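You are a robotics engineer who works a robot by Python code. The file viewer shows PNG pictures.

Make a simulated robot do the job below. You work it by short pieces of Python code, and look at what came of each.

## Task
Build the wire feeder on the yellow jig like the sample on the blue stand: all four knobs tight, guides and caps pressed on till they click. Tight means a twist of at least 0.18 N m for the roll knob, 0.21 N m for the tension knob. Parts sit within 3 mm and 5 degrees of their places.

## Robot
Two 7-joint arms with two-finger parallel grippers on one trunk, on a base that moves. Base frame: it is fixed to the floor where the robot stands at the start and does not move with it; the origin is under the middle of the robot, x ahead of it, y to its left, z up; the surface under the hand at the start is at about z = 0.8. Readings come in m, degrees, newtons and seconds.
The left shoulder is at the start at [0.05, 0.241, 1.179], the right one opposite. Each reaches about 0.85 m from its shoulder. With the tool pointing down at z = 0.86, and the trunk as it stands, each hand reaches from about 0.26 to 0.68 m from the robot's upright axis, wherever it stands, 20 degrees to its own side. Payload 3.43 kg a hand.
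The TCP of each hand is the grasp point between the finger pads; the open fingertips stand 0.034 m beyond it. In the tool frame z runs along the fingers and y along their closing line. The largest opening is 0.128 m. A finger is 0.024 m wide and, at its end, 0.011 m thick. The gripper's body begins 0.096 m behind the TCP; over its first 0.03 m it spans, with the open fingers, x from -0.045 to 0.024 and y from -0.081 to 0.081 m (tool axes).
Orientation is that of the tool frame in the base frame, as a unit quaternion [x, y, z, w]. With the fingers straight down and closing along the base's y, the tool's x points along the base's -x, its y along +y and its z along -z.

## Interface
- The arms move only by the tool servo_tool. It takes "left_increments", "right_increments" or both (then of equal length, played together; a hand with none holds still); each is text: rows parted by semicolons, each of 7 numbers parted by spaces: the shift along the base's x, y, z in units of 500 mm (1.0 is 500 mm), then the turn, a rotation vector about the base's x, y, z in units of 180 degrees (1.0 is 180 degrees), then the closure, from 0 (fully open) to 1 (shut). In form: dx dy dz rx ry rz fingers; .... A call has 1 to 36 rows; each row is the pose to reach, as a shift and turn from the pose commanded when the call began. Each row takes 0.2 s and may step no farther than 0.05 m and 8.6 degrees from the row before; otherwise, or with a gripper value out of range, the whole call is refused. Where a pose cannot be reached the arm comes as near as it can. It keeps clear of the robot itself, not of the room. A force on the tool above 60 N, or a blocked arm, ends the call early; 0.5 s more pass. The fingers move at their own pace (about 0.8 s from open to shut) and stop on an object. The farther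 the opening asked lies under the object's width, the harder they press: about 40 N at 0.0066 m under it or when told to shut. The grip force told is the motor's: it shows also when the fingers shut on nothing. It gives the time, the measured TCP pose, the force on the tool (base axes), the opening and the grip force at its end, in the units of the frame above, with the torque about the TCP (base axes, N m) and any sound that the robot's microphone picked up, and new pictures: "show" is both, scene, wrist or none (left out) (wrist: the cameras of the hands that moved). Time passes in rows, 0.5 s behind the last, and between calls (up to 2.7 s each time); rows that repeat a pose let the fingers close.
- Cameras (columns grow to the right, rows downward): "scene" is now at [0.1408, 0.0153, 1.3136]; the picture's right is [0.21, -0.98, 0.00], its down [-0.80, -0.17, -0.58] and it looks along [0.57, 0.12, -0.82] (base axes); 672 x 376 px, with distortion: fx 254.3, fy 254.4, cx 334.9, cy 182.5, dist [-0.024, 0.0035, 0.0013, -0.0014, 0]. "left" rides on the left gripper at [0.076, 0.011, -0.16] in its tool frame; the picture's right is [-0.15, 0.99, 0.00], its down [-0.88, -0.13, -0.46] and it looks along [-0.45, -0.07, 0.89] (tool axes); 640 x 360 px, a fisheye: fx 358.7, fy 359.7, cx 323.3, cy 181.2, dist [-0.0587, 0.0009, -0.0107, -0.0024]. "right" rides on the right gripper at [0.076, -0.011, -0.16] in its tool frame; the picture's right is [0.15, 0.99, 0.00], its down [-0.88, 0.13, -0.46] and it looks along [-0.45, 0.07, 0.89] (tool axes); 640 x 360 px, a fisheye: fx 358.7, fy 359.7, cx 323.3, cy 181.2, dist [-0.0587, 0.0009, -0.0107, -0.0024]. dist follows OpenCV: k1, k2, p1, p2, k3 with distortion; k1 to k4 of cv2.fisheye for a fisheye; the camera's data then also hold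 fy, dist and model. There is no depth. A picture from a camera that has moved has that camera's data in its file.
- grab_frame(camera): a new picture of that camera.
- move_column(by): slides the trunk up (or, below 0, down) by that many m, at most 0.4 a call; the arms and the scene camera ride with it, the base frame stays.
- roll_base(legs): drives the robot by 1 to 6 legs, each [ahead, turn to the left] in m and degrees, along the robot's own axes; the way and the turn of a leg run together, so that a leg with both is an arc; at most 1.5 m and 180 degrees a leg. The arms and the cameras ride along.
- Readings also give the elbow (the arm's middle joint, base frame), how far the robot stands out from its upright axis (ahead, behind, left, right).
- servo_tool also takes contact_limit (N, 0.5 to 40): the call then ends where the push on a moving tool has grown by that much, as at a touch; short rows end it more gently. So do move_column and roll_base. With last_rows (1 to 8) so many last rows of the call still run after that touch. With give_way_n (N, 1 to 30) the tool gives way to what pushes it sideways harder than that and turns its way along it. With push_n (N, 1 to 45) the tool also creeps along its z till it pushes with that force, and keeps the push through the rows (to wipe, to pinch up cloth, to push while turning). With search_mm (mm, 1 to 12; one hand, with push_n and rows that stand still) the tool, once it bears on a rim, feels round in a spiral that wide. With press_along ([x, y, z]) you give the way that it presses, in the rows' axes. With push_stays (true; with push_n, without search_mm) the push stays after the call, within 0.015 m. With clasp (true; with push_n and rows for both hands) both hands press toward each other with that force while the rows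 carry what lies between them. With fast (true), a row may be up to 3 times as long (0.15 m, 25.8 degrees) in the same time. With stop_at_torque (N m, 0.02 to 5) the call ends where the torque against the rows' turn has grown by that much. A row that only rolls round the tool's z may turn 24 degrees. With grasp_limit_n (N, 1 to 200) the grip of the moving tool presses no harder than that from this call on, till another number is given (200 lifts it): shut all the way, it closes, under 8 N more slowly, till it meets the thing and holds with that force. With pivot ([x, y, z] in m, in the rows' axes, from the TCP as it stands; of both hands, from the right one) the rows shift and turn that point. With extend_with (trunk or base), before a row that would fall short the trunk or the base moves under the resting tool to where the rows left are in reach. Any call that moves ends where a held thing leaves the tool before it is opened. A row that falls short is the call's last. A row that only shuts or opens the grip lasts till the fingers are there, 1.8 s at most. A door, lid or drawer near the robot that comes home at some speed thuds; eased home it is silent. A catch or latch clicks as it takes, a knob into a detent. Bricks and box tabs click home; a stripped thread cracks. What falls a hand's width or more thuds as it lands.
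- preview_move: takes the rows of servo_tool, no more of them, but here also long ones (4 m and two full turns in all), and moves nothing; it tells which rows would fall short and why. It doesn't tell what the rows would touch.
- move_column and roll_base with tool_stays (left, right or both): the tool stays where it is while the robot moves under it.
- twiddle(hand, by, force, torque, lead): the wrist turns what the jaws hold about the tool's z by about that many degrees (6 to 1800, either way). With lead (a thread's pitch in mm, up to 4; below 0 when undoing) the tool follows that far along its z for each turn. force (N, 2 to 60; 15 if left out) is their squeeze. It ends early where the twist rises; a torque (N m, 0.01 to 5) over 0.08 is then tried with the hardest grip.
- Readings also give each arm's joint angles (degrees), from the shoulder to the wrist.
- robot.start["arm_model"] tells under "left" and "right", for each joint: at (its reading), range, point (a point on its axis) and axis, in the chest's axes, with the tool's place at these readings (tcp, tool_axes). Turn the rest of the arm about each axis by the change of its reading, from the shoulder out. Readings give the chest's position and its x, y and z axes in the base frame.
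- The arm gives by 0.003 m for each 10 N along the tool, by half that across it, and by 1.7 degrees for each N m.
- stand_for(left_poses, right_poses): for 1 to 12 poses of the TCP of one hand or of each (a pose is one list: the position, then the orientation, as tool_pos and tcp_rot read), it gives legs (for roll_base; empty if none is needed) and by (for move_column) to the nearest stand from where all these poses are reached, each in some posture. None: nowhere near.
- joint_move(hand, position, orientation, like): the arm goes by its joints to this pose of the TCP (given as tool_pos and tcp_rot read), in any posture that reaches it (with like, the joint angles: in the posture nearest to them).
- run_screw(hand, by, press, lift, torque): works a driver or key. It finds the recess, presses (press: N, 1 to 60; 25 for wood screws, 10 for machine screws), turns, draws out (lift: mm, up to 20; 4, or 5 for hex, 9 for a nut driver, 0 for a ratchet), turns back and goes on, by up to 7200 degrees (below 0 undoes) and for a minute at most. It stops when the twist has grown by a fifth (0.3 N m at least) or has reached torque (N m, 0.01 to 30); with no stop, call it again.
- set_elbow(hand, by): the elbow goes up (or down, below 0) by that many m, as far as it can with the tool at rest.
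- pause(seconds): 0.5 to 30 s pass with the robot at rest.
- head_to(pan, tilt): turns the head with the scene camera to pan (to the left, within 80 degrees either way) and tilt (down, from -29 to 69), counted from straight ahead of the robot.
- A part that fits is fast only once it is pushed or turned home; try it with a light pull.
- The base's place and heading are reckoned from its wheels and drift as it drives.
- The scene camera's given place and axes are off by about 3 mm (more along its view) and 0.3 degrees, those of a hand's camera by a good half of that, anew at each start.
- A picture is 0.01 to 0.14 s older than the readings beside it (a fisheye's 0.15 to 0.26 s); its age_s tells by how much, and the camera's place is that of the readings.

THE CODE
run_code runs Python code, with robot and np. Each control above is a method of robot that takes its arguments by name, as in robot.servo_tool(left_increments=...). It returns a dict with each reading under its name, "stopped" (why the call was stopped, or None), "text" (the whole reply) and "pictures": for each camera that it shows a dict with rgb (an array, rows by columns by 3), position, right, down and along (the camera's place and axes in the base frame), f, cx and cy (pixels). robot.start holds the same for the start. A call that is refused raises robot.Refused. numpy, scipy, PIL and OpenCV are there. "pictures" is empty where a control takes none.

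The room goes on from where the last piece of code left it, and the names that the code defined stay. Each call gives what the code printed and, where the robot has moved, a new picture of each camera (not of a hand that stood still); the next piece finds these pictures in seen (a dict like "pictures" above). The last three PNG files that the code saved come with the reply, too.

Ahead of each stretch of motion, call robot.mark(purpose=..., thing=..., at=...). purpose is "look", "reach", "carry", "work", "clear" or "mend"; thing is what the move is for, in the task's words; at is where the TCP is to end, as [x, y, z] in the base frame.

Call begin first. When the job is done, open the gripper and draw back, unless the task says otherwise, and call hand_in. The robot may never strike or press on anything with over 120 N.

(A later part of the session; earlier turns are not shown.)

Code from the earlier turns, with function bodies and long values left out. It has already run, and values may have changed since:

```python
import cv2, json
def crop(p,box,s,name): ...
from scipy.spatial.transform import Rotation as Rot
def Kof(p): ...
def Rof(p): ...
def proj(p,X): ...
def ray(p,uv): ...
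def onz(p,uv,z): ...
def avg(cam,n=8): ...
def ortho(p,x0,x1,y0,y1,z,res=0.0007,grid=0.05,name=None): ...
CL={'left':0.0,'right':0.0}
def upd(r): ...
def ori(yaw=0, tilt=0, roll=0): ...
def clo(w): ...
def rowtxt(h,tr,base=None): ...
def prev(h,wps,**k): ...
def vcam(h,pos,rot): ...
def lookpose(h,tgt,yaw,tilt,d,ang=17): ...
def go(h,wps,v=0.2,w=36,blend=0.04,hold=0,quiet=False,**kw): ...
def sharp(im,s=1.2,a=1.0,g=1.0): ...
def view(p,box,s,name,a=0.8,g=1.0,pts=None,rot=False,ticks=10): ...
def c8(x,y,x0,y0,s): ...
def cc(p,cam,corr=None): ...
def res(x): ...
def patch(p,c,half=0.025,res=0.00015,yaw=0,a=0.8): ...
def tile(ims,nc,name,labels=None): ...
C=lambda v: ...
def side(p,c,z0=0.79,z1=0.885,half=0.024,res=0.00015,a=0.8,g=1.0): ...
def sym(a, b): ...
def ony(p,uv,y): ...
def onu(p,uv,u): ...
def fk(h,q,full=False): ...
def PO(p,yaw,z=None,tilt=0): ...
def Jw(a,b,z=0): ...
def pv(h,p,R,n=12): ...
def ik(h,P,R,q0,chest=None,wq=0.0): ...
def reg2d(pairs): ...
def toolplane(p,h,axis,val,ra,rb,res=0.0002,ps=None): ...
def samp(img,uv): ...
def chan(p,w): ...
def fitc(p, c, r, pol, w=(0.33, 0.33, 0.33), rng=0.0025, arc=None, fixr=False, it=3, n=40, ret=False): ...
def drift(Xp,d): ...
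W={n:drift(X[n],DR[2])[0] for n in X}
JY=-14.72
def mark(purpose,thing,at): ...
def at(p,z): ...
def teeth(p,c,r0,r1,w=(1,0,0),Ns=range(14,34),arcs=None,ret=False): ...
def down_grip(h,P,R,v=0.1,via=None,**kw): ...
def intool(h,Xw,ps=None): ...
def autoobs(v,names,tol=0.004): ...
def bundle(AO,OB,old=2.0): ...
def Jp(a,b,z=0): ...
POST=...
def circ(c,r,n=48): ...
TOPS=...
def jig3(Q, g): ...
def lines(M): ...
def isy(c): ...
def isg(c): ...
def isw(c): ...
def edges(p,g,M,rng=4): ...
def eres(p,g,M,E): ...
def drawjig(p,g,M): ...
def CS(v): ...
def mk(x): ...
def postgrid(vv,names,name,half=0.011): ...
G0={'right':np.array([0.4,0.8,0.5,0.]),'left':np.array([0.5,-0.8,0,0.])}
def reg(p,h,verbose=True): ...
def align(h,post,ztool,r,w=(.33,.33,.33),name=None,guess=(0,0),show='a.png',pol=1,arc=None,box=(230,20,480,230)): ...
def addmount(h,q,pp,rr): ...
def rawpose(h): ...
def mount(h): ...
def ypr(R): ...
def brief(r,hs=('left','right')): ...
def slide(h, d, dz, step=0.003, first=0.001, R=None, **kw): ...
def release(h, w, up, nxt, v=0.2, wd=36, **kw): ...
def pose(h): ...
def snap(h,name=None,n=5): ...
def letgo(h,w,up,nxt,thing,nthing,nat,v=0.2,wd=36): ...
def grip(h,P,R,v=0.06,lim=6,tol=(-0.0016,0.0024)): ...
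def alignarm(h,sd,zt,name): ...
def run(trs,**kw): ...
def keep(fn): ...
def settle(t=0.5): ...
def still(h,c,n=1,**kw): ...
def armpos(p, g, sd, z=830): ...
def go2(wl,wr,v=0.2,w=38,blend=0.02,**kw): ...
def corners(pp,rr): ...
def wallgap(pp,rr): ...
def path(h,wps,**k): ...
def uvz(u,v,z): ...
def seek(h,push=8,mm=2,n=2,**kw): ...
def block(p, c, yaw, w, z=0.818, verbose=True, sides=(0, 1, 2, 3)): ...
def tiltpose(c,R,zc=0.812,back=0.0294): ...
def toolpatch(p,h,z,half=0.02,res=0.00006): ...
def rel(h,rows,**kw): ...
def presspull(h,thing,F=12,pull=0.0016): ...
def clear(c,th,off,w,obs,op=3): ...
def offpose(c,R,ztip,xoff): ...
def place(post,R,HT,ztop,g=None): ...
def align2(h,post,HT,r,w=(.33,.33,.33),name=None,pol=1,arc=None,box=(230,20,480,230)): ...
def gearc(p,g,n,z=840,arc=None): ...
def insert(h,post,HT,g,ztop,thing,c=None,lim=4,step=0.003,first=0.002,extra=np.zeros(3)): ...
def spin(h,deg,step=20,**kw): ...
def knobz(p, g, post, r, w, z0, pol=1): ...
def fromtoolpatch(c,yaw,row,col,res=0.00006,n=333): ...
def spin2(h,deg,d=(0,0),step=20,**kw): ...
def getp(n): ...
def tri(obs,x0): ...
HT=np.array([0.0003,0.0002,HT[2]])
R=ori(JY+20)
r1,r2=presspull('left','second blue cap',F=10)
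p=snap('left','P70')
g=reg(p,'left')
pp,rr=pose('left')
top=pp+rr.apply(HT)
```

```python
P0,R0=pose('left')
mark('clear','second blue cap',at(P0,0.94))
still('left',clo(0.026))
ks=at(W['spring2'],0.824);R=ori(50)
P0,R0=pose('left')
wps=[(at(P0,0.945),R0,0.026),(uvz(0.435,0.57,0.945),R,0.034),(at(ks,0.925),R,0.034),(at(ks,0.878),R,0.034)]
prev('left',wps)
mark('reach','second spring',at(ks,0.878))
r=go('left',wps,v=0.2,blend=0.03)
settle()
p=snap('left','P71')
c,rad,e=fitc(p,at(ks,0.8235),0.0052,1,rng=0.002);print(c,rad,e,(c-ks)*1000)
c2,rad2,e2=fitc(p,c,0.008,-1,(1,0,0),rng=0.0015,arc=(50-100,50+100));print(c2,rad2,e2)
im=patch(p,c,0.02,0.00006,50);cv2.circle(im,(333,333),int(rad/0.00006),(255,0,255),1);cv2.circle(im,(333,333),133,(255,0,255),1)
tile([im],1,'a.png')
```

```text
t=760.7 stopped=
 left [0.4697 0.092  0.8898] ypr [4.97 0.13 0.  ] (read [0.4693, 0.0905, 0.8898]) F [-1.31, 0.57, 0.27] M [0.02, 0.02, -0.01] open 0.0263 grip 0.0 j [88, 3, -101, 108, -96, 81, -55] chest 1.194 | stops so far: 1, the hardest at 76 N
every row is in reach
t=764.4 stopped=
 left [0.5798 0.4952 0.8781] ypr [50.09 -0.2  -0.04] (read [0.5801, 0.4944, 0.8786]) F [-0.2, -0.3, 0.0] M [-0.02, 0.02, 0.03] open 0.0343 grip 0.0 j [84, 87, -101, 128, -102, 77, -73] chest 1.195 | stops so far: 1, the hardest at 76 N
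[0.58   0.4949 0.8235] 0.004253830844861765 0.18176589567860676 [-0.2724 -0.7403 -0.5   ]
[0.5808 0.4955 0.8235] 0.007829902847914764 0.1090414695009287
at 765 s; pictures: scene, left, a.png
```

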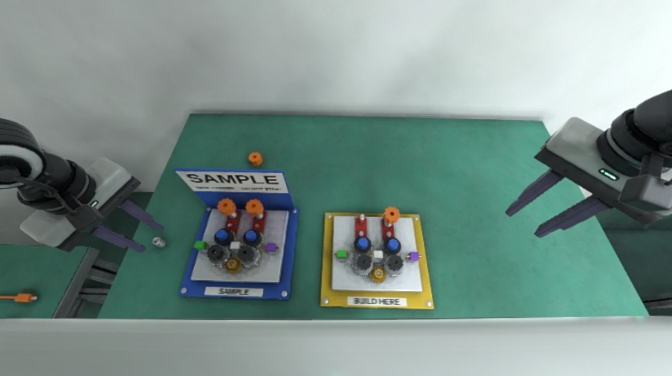

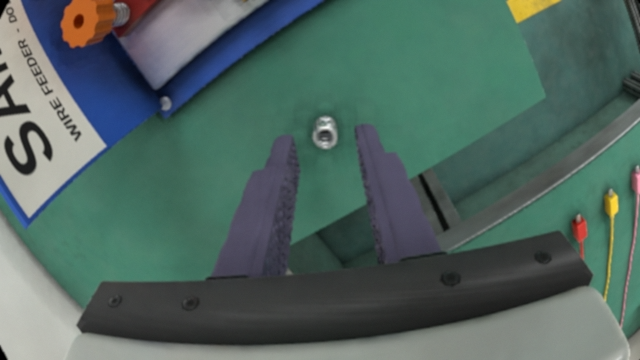

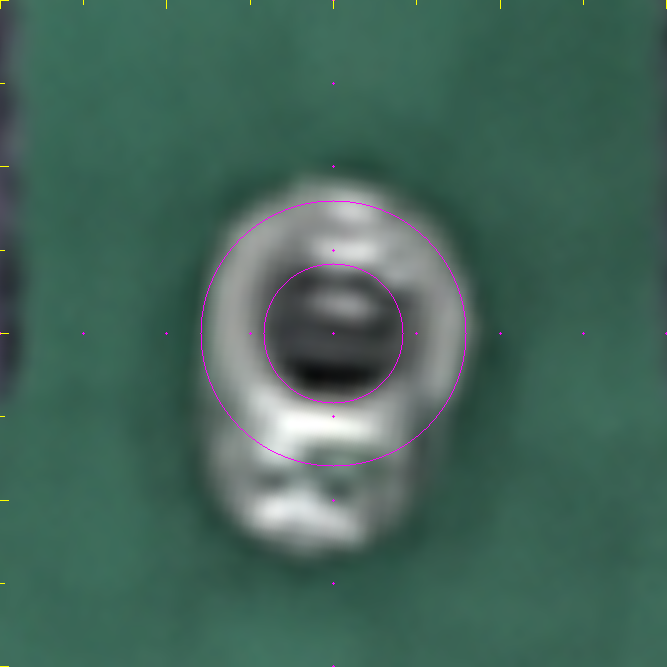

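```python
P=at(c2,0.8425)-R.apply([0,0.0001,0])
mark('reach','second spring',P)
r,zA=grip('left',P,R)
p=snap('left','P72');pp,rr=pose('left')
c,rad,e=fitc(p,at(pp,0.8235),0.0079,-1,(1,0,0),rng=0.0015,arc=(50-60,50+60),fixr=True)
HT=rr.inv().apply(at(c,0.824)-at(pp,zA));print(HT*1000,rad,e)
im=toolpatch(p,'left',HT[2]);cv2.circle(im,(333,333),133,(255,0,255),1)
tile([im],1,'a.png')
```

```text
t=768.3 stopped=
 left [0.5803 0.495  0.8421] ypr [50.06 -0.21 -0.02] (read [0.5804, 0.4948, 0.8416]) F [-0.02, 0.01, -0.03] M [-0.03, -0.02, 0.01] open 0.0166 grip 5.5 j [79, 84, -103, 126, -106, 71, -72] chest 1.194 | stops so far: 1, the hardest at 76 N
[-1.3435  0.7569 18.2879] 0.00789997054710172 0.0819160050656452
at 768 s; pictures: scene, left, a.png
```

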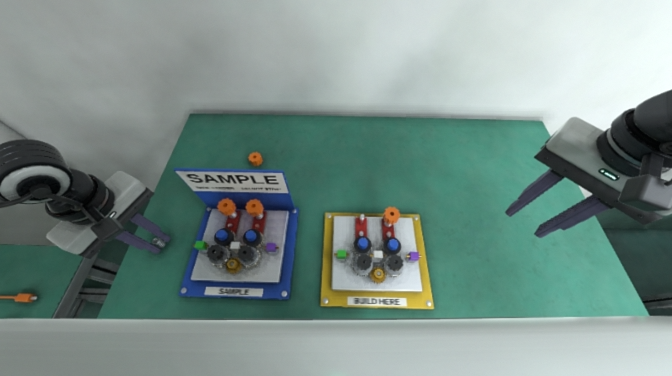

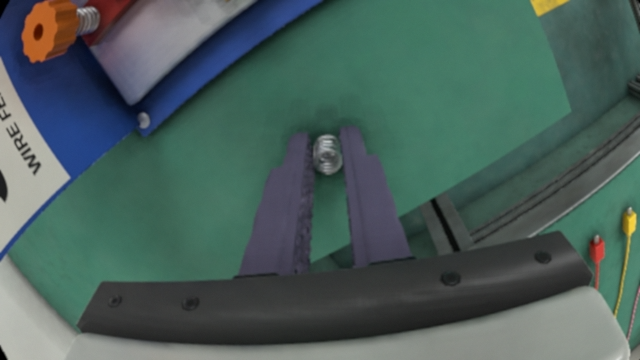

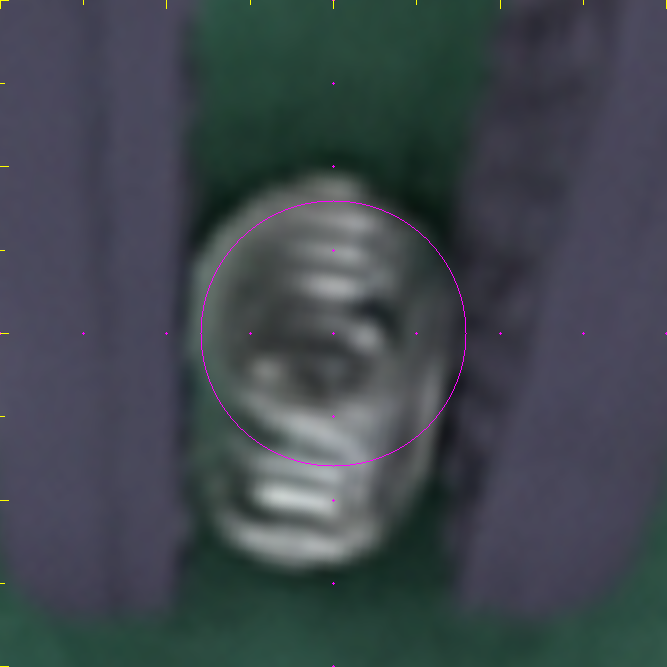

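```python
HT=np.array([-0.0014,0.0004,HT[2]])
R=ori(10);Pf=place('studL',R,HT,0.854,G0['left']);Ph=at(Pf,0.917)
P0,R0=pose('left')
wps=[(at(P0,0.945),R0,None),(uvz(0.45,0.40,0.95),ori(28),None),(at(Pf,0.945),R,None),(Ph,R,None)]
prev('left',wps)
mark('carry','second spring',Pf)
r=go('left',wps,v=0.2,blend=0.03,grasp_limit_n=12)
settle()
p=snap('left','P73');g=reg(p,'left');pp,rr=pose('left');top=pp+rr.apply(HT)
print((jig3([*POST['studL'],0],g)[0]-top)[:2]*1000,top)
view(p,(230,20,480,230),4,'a.png',pts=[proj(p,circ(top,0.008)),proj(p,circ(top-[0,0,0.023],0.008))]+[proj(p,circ(jig3([*POST[n],z*1000],g)[0],r_)) for n,(z,r_) in TOPS.items()])
im=toolpatch(p,'left',HT[2]);cv2.circle(im,(333,333),133,(255,0,255),1)
tile([im],1,'b.png')
```

```text
every row is in reach
t=772.1 stopped=
 left [0.5196 0.0773 0.9164] ypr [10.17  0.07 -0.07] (read [0.52, 0.0776, 0.9158]) F [0.1, -0.5, 0.0] M [0.0, -0.01, 0.0] open 0.0165 grip 11.0 j [90, 4, -97, 100, -92, 83, -61] chest 1.195 | stops so far: 1, the hardest at 76 N
reg [-0.67  1.61  0.22 -0.21] [(1, 15, -0.1), (2, 22, 0.0), (3, 32, -0.1), (5, 22, 0.0), (6, 25, -0.0), (7, 44, 0.1)]
[-0.6401 -0.5506] [0.521 0.078 0.898]
at 773 s; pictures: scene, left, a.png, b.png
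```

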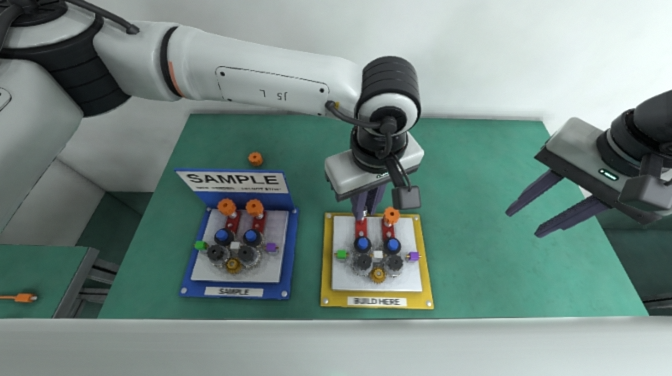

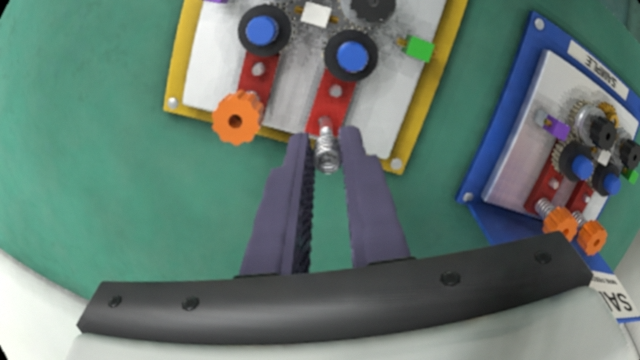

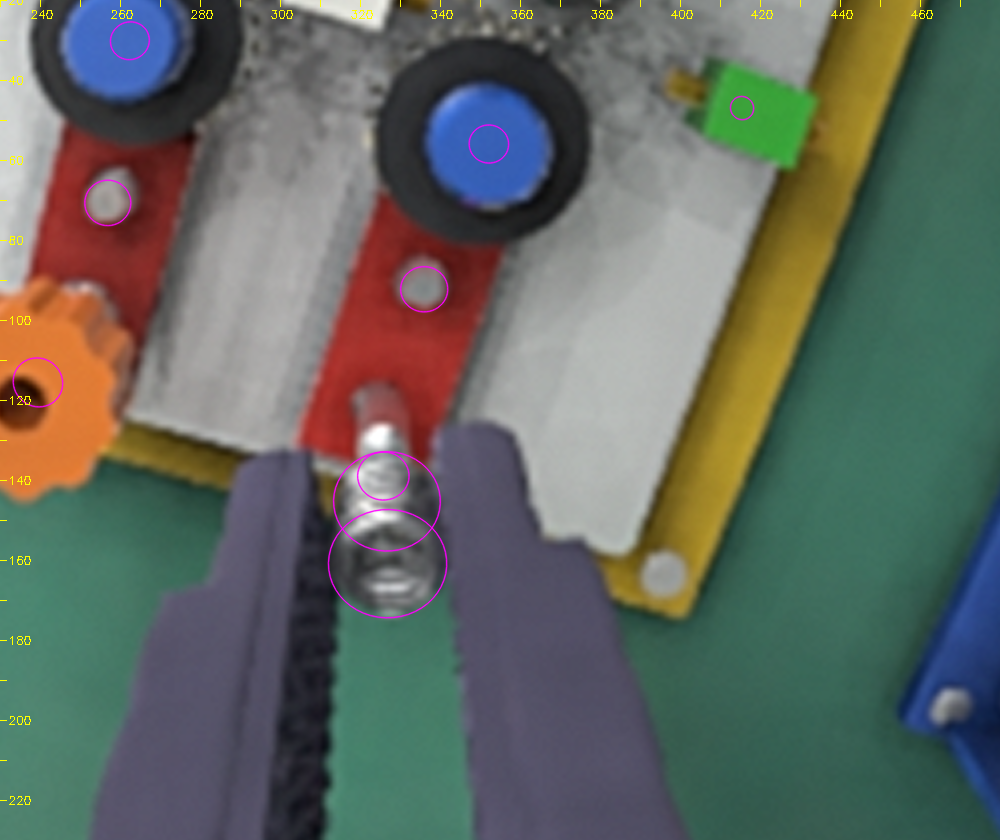

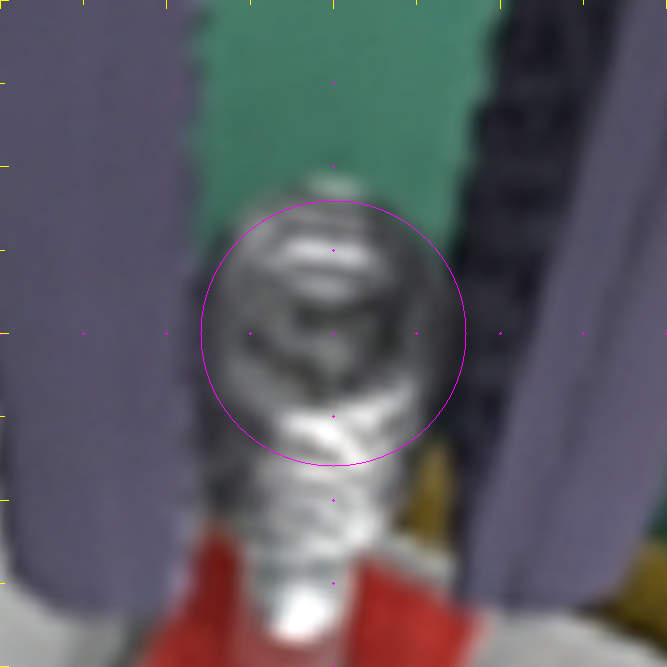

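```python
mark('carry','second spring',place('studL',R,HT,0.854,g))
z=insert('left','studL',HT,g,0.854,'second spring',lim=4,step=0.003,first=0.002)
```

```text
t=776.7 stopped=stopped in row 17 (left hand): the force on the tool changed by as much as was asked; the commanded pose now l
 left [0.5193 0.0765 0.8716] ypr [10.32  0.1  -0.12] (read [0.5192, 0.0767, 0.8719]) F [0.7, 0.5, 0.4] M [0.01, 0.0, 0.0] open 0.0165 grip 11.0 j [86, 3, -102, 98, -96, 79, -61] chest 1.195 | stops so far: 1, the hardest at 76 N
top at 0.8533, aim 0.8540
at 777 s; pictures: scene, left
```

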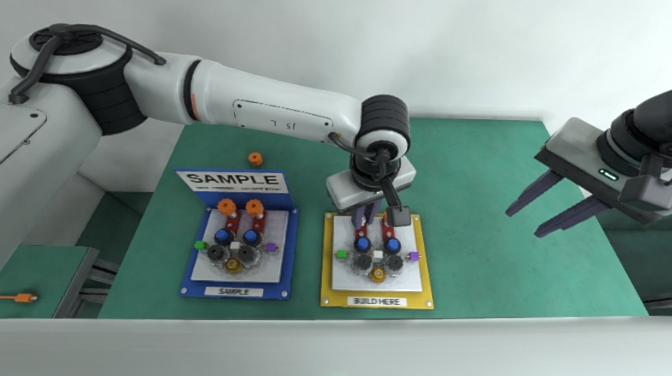

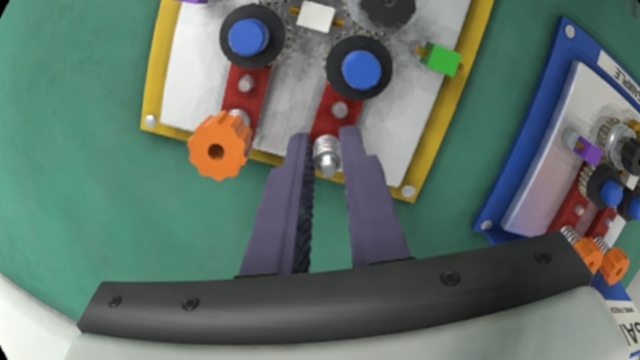

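```python
P0,R0=pose('left')
mark('clear','second spring',at(P0,0.935))
still('left',clo(0.026))
ko=np.array([0.7518,0.2828,0.825]);R=ori(90)
P0,R0=pose('left')
wps=[(at(P0,0.93),R0,0.026),(uvz(0.63,0.30,0.93),ori(55),0.04),(at(ko,0.92),R,0.045),(at(ko,0.882),R,0.045)]
prev('left',wps)
mark('reach','second orange tension knob',at(ko,0.882))
r=go('left',wps,v=0.2,blend=0.03)
settle()
p=snap('left','P74')
c,rad,e=fitc(p,ko,0.0042,1,(1,0,0),rng=0.003);print(c,rad,e,(c-ko)*1000)
im=patch(p,c,0.025,0.00008,90);cv2.circle(im,(312,312),int(rad/0.00008),(255,0,255),1)
tile([im],1,'a.png')
```

```text
t=777.2 stopped=
 left [0.5193 0.0765 0.8716] ypr [10.32  0.1  -0.12] (read [0.5192, 0.0768, 0.8719]) F [-0.16, -0.3, -0.31] M [-0.01, -0.01, 0.01] open 0.0264 grip 0.0 j [86, 3, -102, 98, -96, 79, -61] chest 1.195 | stops so far: 1, the hardest at 76 N
every row is in reach
t=780.9 stopped=
 left [0.7514 0.2831 0.8823] ypr [89.92 -0.04  0.11] (read [0.7519, 0.2832, 0.8829]) F [0.6, 0.2, -0.2] M [0.01, -0.03, -0.01] open 0.0452 grip 0.1 j [87, 35, -99, 82, -91, 79, -30] chest 1.194 | stops so far: 1, the hardest at 76 N
[0.7508 0.2821 0.825 ] 0.004124140424654306 0.11148235722887148 [-1.0389 -0.7042  0.    ]
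at 781 s; pictures: scene, left, a.png
```

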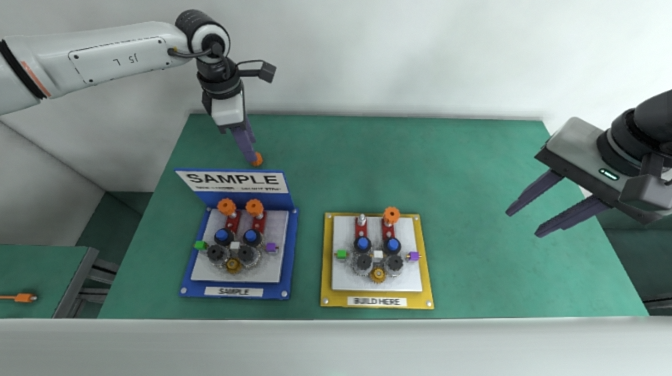

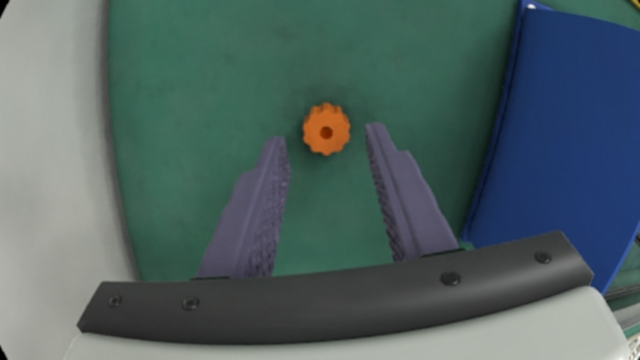

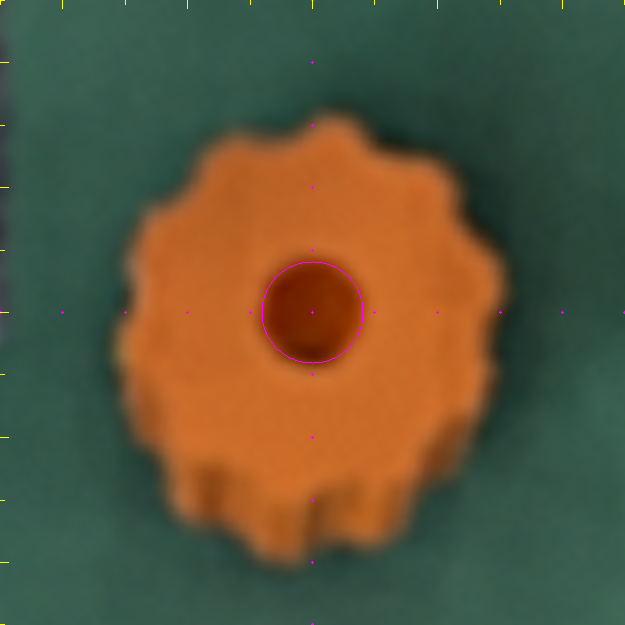

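```python
P=at(c,0.845)-R.apply([0,0.0001,0])
mark('reach','second orange tension knob',P)
r,zA=grip('left',P,R)
p=snap('left','P75');pp,rr=pose('left')
c,rad,e=fitc(p,at(pp,0.825),0.0042,1,(1,0,0),rng=0.002)
HT=rr.inv().apply(at(c,0.825)-at(pp,zA));print(HT*1000,rad,e)
tile([toolpatch(p,'left',HT[2])],1,'a.png')
```

```text
t=784.7 stopped=
 left [0.7512 0.2817 0.844 ] ypr [89.89 -0.07  0.09] (read [0.7512, 0.2823, 0.843]) F [-0.07, 0.08, -0.07] M [0.01, -0.03, 0.0] open 0.0296 grip 8.5 j [83, 33, -100, 79, -93, 76, -30] chest 1.194 | stops so far: 1, the hardest at 76 N
[-0.9489  0.4604 19.3523] 0.004050679753921184 0.10992638120287995
at 785 s; pictures: scene, left, a.png
```

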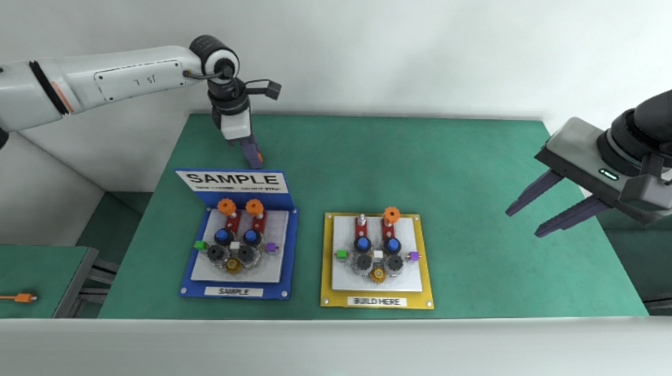

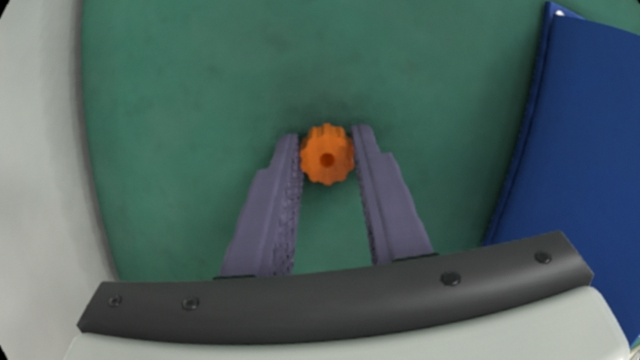

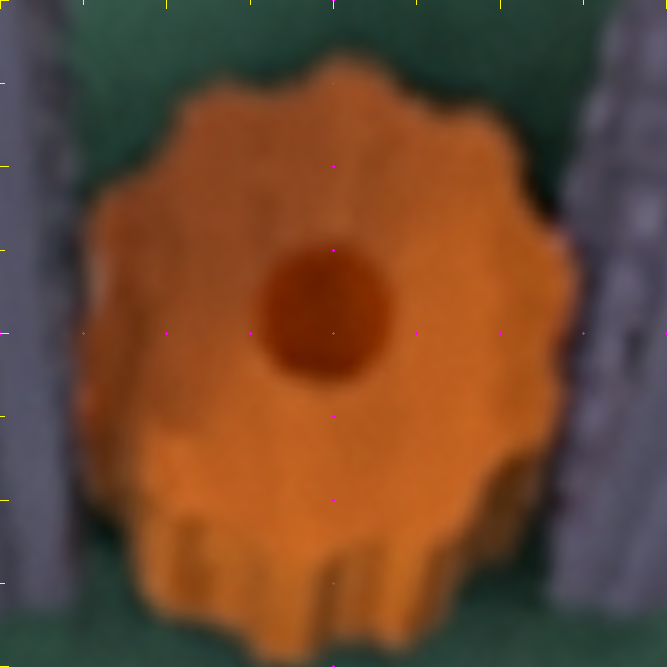

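```python
R=ori(170);Pf=place('studL',R,HT,0.884,G0['left']);Ph=at(Pf,0.918)
P0,R0=pose('left')
wps=[(at(P0,0.915),R0,None),(uvz(0.61,0.30,0.94),ori(135),None),(at(Pf,0.945),R,None),(Ph,R,None)]
prev('left',wps)
mark('carry','second orange tension knob',Pf)
r=go('left',wps,v=0.2,blend=0.03,grasp_limit_n=20)
settle()
p,g,c,d=align2('left','studL',HT,0.0042,(1,0,0),name='P76')
```

```text
every row is in reach
t=788.7 stopped=
 left [0.522  0.078  0.9179] ypr [169.94   0.01   0.09] (read [0.5227, 0.0782, 0.9183]) F [0.6, 0.3, 0.2] M [0.0, -0.02, -0.04] open 0.0295 grip 18.4 j [90, 4, -98, 99, -92, 82, 98] chest 1.198 | stops so far: 1, the hardest at 76 N
reg [-1.85  1.24  0.93  0.03] [(0, 12, -0.7), (1, 40, 0.1), (2, 34, 0.0), (3, 17, 0.0), (6, 52, 0.0), (7, 30, 0.1), (11, 4, -0.1)]
bore in tool [-1.13  0.48 19.35] was [-0.95  0.46 19.35] r 4.02 e 0.05 shift mm [-1.8  -0.29  0.  ]
at 789 s; pictures: scene, left, a.png
```

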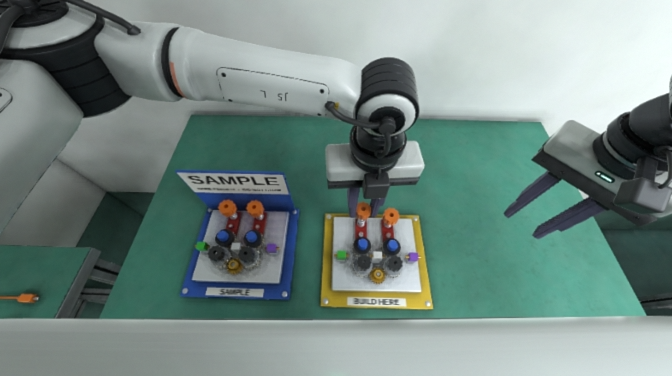

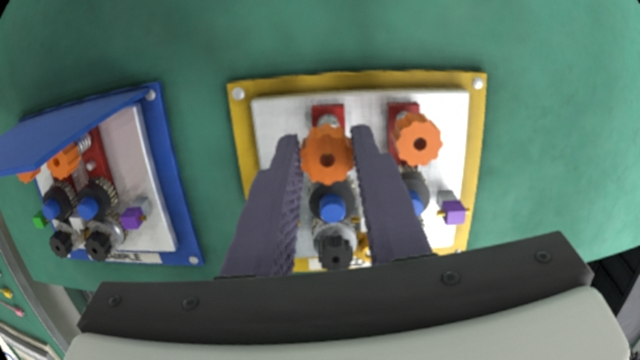

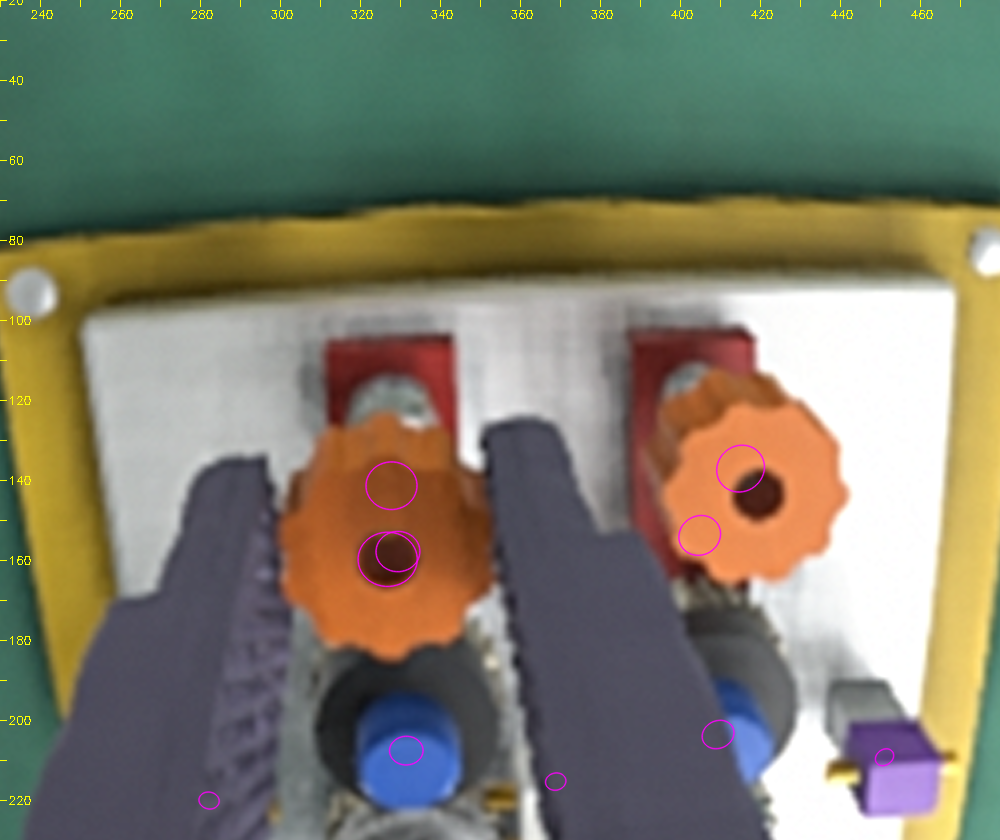

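```python
T=jig3([*POST['studR'],877.5],g)[0];cr,rad,e=fitc(p,T,0.0042,1,(1,0,0),rng=0.002);dd=cr-T;print('right knob off',(dd*1000).round(2),rad,e)
HT=intool('left',c)
assert np.linalg.norm(dd)<0.0012
mark('work','second orange tension knob',place('studL',R,HT,0.878,g))
z=insert('left','studL',HT,g,0.882,'second orange tension knob',lim=5,step=0.002,first=0.001,extra=0.5*dd*[1,1,0])
```

```text
right knob off [ 0.11 -0.07  0.  ] 0.004056002244285608 0.07160766932304824
t=791.8 stopped=stopped in row 11 (left hand): the force on the tool changed by as much as was asked; the commanded pose now l
 left [0.5209 0.0775 0.9027] ypr [169.89   0.23   0.22] (read [0.5214, 0.0774, 0.9038]) F [2.3, -0.7, -0.4] M [-0.01, -0.04, 0.0] open 0.0295 grip 18.4 j [88, 4, -99, 99, -93, 81, 99] chest 1.198 | stops so far: 1, the hardest at 76 N
top at 0.8834, aim 0.8820
at 792 s; pictures: scene, left
```

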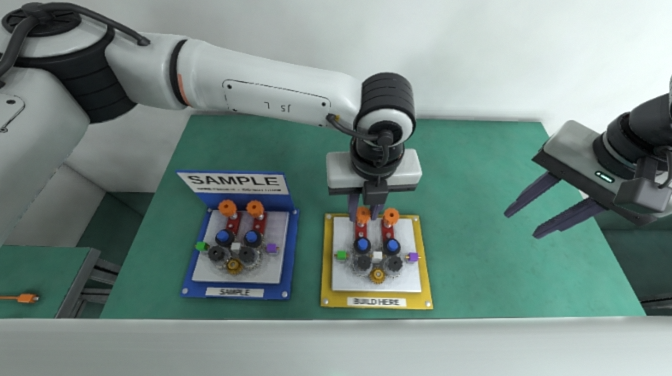

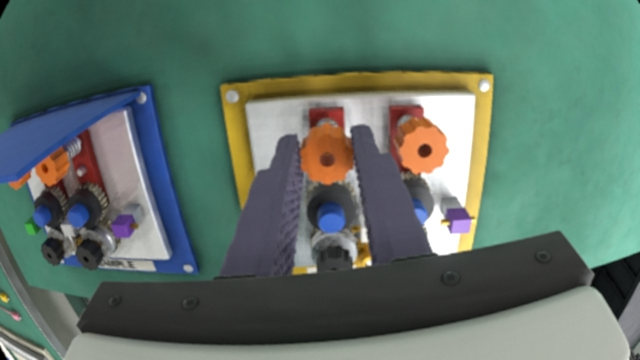

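```python
def spin3(h,deg,off,d=(0,0),step=20,**kw):
    n=int(np.ceil(abs(deg)/step));o=np.array([off[0],off[1],0]);rows=[]
    for k in range(1,n+1):
        s=o-Rot.from_euler('z',-deg*k/n,degrees=True).apply(o)+[d[0],d[1],0]
        rows.append('%.6f %.6f 0 0 0 %.6f %.4f'%(s[0]/0.5,s[1]/0.5,-deg*k/n/180,CL[h]))
    r=upd(robot.servo_tool(**{h+'_increments':'; '.join(rows)},**kw));brief(r,(h,));return r
off=pose('left')[1].apply(HT)
mark('work','second orange tension knob',at(pose('left')[0],0.897))
r=spin3('left',240,off,(0.0003,-0.0001),push_n=4,stop_at_torque=0.25)
print((pose('left')[0]+pose('left')[1].apply(HT)))
p=snap('left','P77');g=reg(p,'left');print((jig3([*POST['studL'],0],g)[0]-pose('left')[0])[:2]*1000)
```

```text
t=794.6 stopped=
 left [0.5194 0.0779 0.9037] ypr [-69.85   0.18   0.08] (read [0.5199, 0.0784, 0.9037]) F [3.3, -0.3, 2.6] M [0.0, 0.05, 0.02] open 0.0295 grip 18.3 j [90, 4, -101, 99, -92, 79, -141] chest 1.198 | stops so far: 1, the hardest at 76 N
[0.5202 0.0771 0.8843]
reg [-1.52  8.9   2.95 -6.88] [(0, 40, 0.4), (1, 19, 0.0), (2, 28, -0.0), (3, 24, -0.4), (4, 17, -0.2), (5, 36, 0.2), (6, 36, -0.0), (7, 18, 0.3), (8, 12, -0.1), (9, 29, 0.2), (10, 4, -0.6)]
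[ 0.9208 -1.0226]
at 795 s; pictures: scene, left
```

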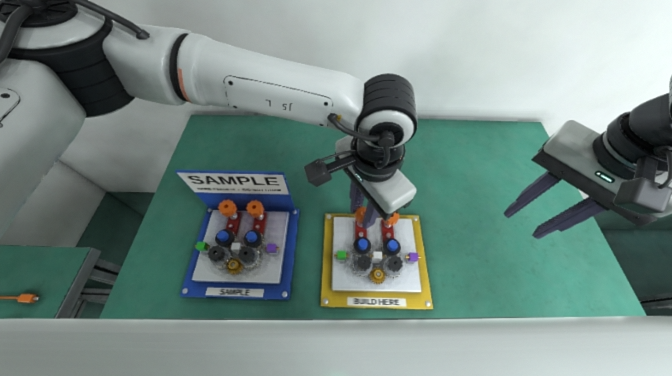

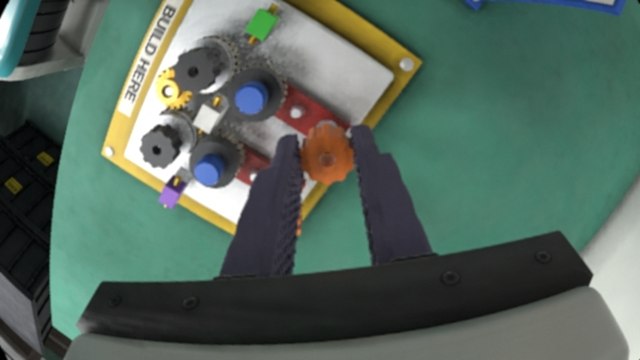

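```python
off=pose('left')[1].apply(HT);cl=clo(0.038)
rows=['0 0 0 0 0 0 %.4f'%cl]+['%.6f %.6f 0 0 0 %.6f %.4f'%((off[0]+0.0002)/0.5,off[1]/0.5,20*k/180,cl) for k in range(1,9)]
r=upd(robot.servo_tool(left_increments='; '.join(rows)));CL['left']=cl;brief(r,('left',))
r=upd(robot.twiddle(hand='left',by=1800,force=15,torque=0.30,lead=1.25));brief(r,('left',))
CL['left']=clo(r['left_opening'])
p=snap('left','P78');g=reg(p,'left');knobz(p,g,'studL',0.0042,(1,0,0),0.880)
```

```text
t=797.6 stopped=
 left [0.5196 0.0776 0.9012] ypr [90.01  0.14 -0.12] (read [0.5204, 0.0774, 0.9009]) F [0.6, 1.0, 0.1] M [-0.02, 0.02, -0.02] open 0.0379 grip 0.0 j [87, 4, -99, 99, -94, 82, 19] chest 1.198 | stops so far: 1, the hardest at 76 N
t=861.9 stopped=
 left [0.5205 0.0772 0.8984] ypr [-79.99  -0.08  -0.44] (read [0.5206, 0.0778, 0.8979]) F [0.13, 0.35, 0.13] M [0.0, -0.02, 0.03] open 0.0442 grip 0.1 j [87, 4, -99, 99, -94, 81, -152] chest 1.198 | stops so far: 1, the hardest at 76 N | fingers rolled: 1070.0 | strokes: 7
reg [-0.08  0.57  1.16 -0.03] [(0, 44, 0.5), (1, 26, -0.0), (2, 14, -0.5), (3, 42, -0.5), (4, 22, -0.1), (5, 52, 0.2), (6, 28, -0.2), (7, 17, 0.5), (8, 4, -0.2), (9, 31, 0.3), (10, 4, -0.7), (11, 4, 0.6)]
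studL top z 0.8783 (jig frame 0.8771) side 0.1 mm r 4.02
at 862 s; pictures: scene, left
```

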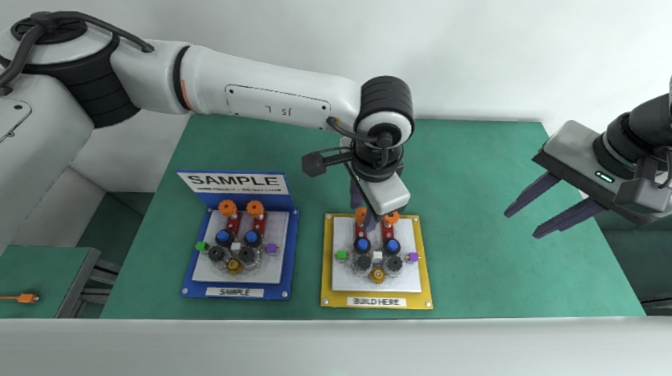

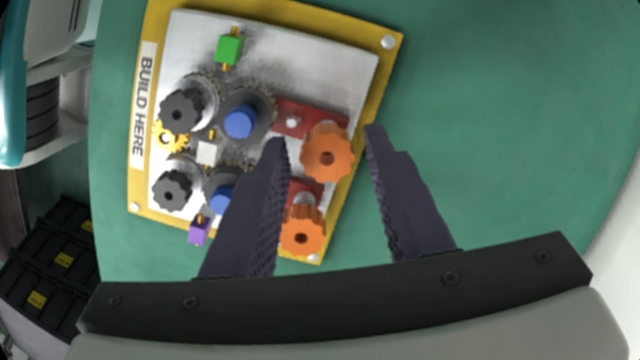

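```python
r=upd(robot.twiddle(hand='left',by=1800,force=15,torque=0.30,lead=1.0));brief(r,('left',))
CL['left']=clo(r['left_opening'])
p=snap('left','P79');g=reg(p,'left');knobz(p,g,'studL',0.0042,(1,0,0),0.878);knobz(p,g,'studR',0.0042,(1,0,0),0.878)
```

```text
t=889.3 stopped=the twist at the wrist rose to the torque asked for
 left [0.5201 0.0775 0.8985] ypr [-16.54   0.41   0.06] (read [0.5203, 0.0775, 0.8979]) F [0.15, 0.14, 0.08] M [0.02, 0.0, -0.01] open 0.0438 grip 0.1 j [86, 4, -97, 99, -95, 83, -88] chest 1.198 | stops so far: 1, the hardest at 76 N | fingers rolled: 155.0 | strokes: 3 | stopped: the twist at the wrist rose to the torque asked for
reg [-0.33  1.59  0.96 -0.05] [(1, 11, 0.1), (2, 35, 0.0), (3, 25, -0.2), (5, 16, -0.0), (6, 42, -0.1), (7, 31, 0.1)]
studL top z 0.8777 (jig frame 0.8767) side 0.1 mm r 4.05
studR top z 0.8778 (jig frame 0.8769) side 0.0 mm r 4.03
at 889 s; pictures: scene, left
```

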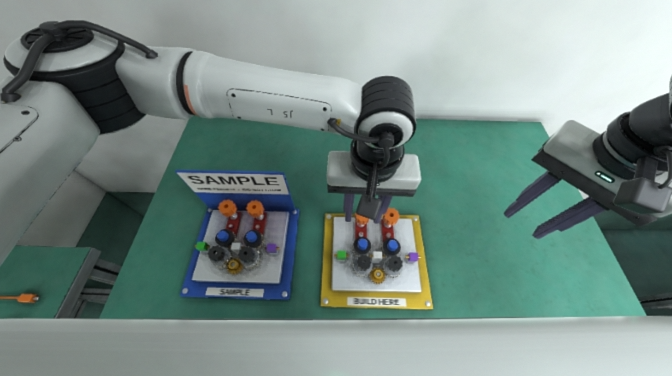

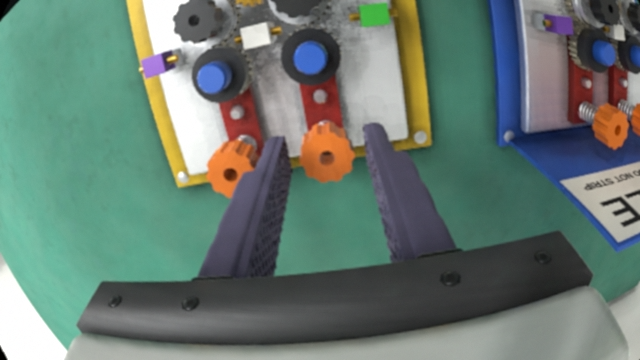

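```python
T=jig3([*POST['idlL'],865],g)[0];cc_,rad,e=fitc(p,T,0.0088,-1,(0,-.5,1),rng=0.002,arc=(JY-100,JY+100));print(((cc_-T)*1000).round(2),rad,e)
T2=jig3([*POST['idlR'],865],g)[0];c2_,rad,e=fitc(p,T2,0.0088,-1,(0,-.5,1),rng=0.002,arc=(JY-120,JY+80));print(((c2_-T2)*1000).round(2),rad,e)
R=ori(JY+20);P=at((cc_+T)/2,0.8902)
P0,R0=pose('left')
wps=[(at(P0,0.924),R0,0.044),(at(P,0.924),R,0.027),(at(P,0.905),R,0.027)]
mark('reach','second blue cap',P)
r=go('left',wps,v=0.1,blend=0.012)
p=snap('left','P80');g=reg(p,'left');pp,rr=pose('left')
T=jig3([*POST['idlL'],865],g)[0];cc_,rad,e=fitc(p,T,0.0088,-1,(0,-.5,1),rng=0.002,arc=(5-100,5+100));print(((cc_-T)*1000).round(2),rad,e,(cc_-pp)*1000)
view(p,(230,60,430,230),5,'a.png',pts=[proj(p,circ(cc_,0.0088))])
```

```text
[ 0.02 -0.22  0.  ] 0.00850680255705322 0.08889679216817689
[-0.12 -0.02  0.  ] 0.008208585761247172 0.0582919676331504
t=891.9 stopped=
 left [0.4694 0.0919 0.9056] ypr [ 5.11 -0.04 -0.08] (read [0.4696, 0.092, 0.9059]) F [0.0, -0.1, 0.5] M [0.02, -0.03, 0.0] open 0.0266 grip 0.1 j [86, 4, -97, 109, -97, 84, -56] chest 1.198 | stops so far: 1, the hardest at 76 N
reg [0.07 1.05 0.77 0.1 ] [(0, 26, 0.1), (1, 18, -0.0), (2, 36, -0.0), (3, 21, -0.1), (5, 20, 0.0), (6, 45, -0.0), (7, 41, 0.1), (9, 4, 0.6)]
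[-0.72  0.    0.  ] 0.008867509535409936 0.11228557298800616 [ -0.8565  -0.5577 -39.8616]
at 892 s; pictures: scene, left, a.png
```

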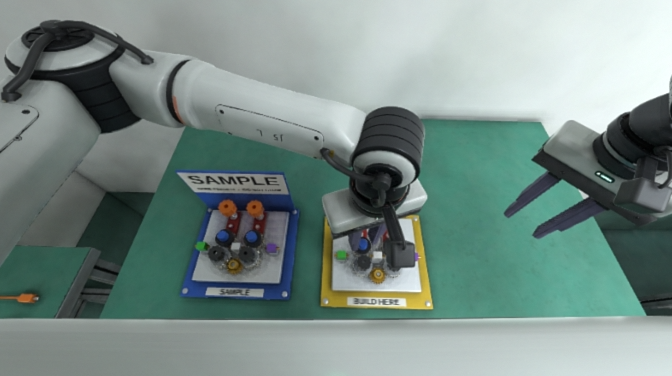

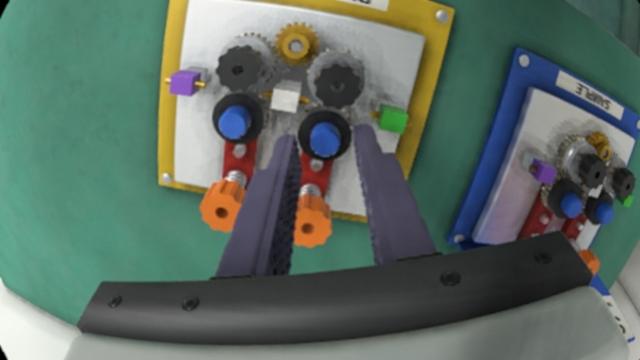

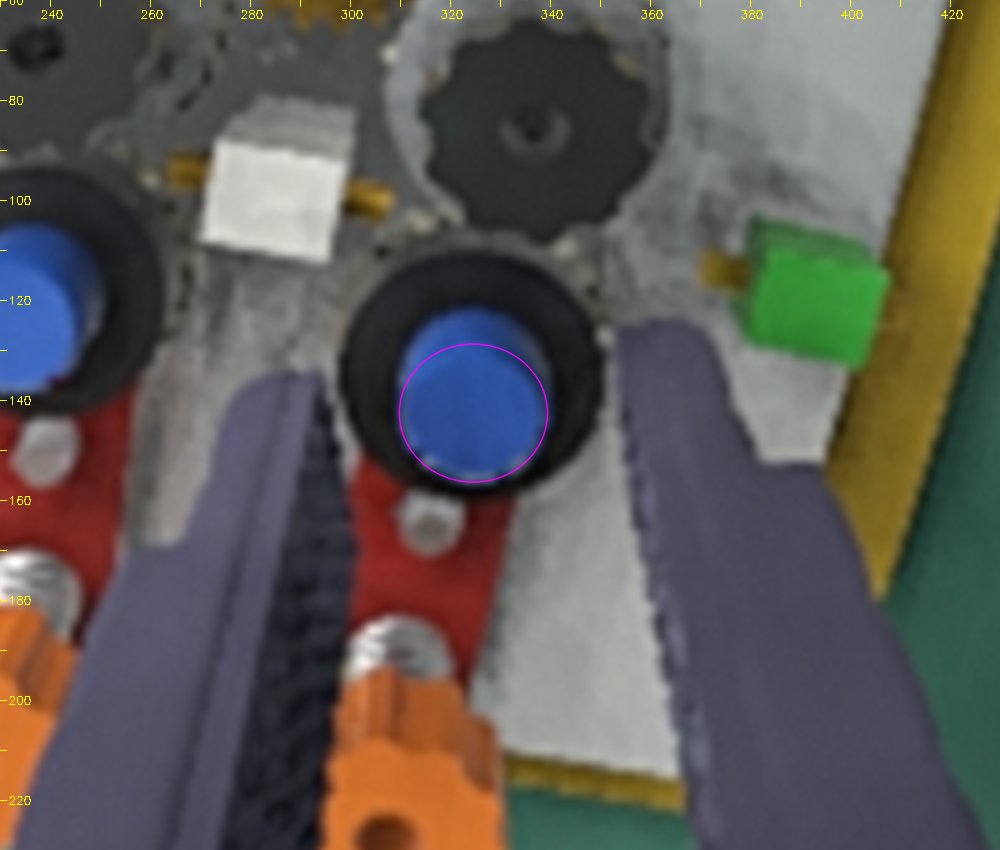

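```python
P=at(pp,0.8902)+[-0.0005,-0.0006,0]
r,zA=grip('left',P,R,lim=20)
mark('work','second blue cap',pose('left')[0])
z0=pose('left')[0][2]
r=rel('left',[(0,0,0.0006*k) for k in range(1,10)],contact_limit=4)
print('rose',(pose('left')[0][2]-z0)*1000)
```

```text
t=894.0 stopped=
 left [0.4679 0.0913 0.8899] ypr [ 5.35 -0.03 -0.04] (read [0.4675, 0.0916, 0.8893]) F [-0.04, -0.67, -0.38] M [-0.03, 0.02, -0.01] open 0.0174 grip 17.8 j [84, 4, -99, 108, -98, 83, -56] chest 1.198 | stops so far: 1, the hardest at 76 N
t=895.7 stopped=stopped in row 6 (left hand): the force on the tool changed by as much as was asked; the commanded pose now li
 left [0.4684 0.091  0.8895] ypr [ 5.38  0.1  -0.13] (read [0.4675, 0.0915, 0.8893]) F [-1.7, 0.9, 0.3] M [0.03, 0.05, 0.0] open 0.0174 grip 17.7 j [84, 3, -99, 108, -98, 83, -56] chest 1.198 | stops so far: 1, the hardest at 76 N
rose -0.33396591422107935
at 896 s; pictures: scene, left
```

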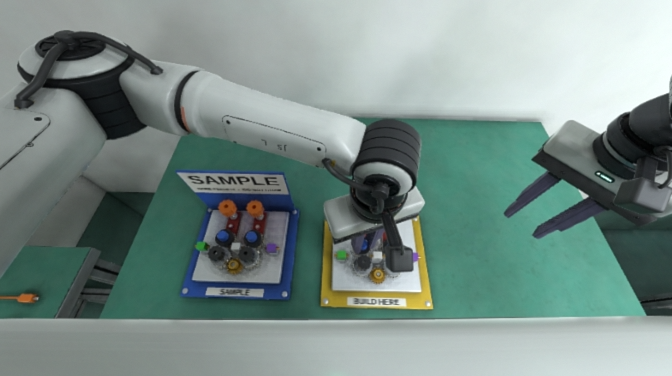

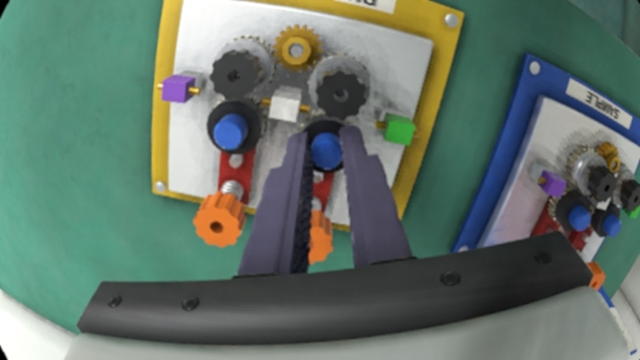

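```python
PL=uvz(0.475,0.315,1.02)
mark('clear','second blue cap',PL)
still('left',clo(0.026))
P0,R0=pose('left')
wps=[(at(P0,0.95),R0,0.026),(PL,ori(-8),0.06)]
prev('left',wps)
r=go('left',wps,v=0.15,blend=0.025)
settle()
p=snap('left','P81');g=reg(p,'left')
ps=snap('scene','S81')
view(ps,(170,190,440,315),5,'a.png')
view(p,(120,0,560,200),3,'b.png',rot=True)
```

```text
t=896.5 stopped=
 left [0.4685 0.0909 0.8896] ypr [ 5.38  0.1  -0.13] (read [0.4695, 0.0902, 0.8899]) F [-0.66, 0.31, -0.41] M [0.02, 0.04, -0.02] open 0.0260 grip 0.1 j [84, 3, -99, 108, -98, 83, -56] chest 1.198 | stops so far: 1, the hardest at 76 N
every row is in reach
t=899.0 stopped=
 left [0.5399 0.1837 1.0215] ypr [-8.13 -0.01 -0.01] (read [0.5405, 0.1837, 1.0236]) F [0.1, 0.4, -0.1] M [0.0, 0.03, 0.02] open 0.0603 grip 0.0 j [96, 25, -84, 116, -82, 95, -83] chest 1.198 | stops so far: 1, the hardest at 76 N
reg [-0.45  1.23  0.78  0.01] [(1, 22, -0.1), (2, 37, 0.0), (3, 33, -0.0), (5, 44, 0.0), (6, 42, -0.0)]
at 899 s; pictures: scene, left, a.png, b.png
```

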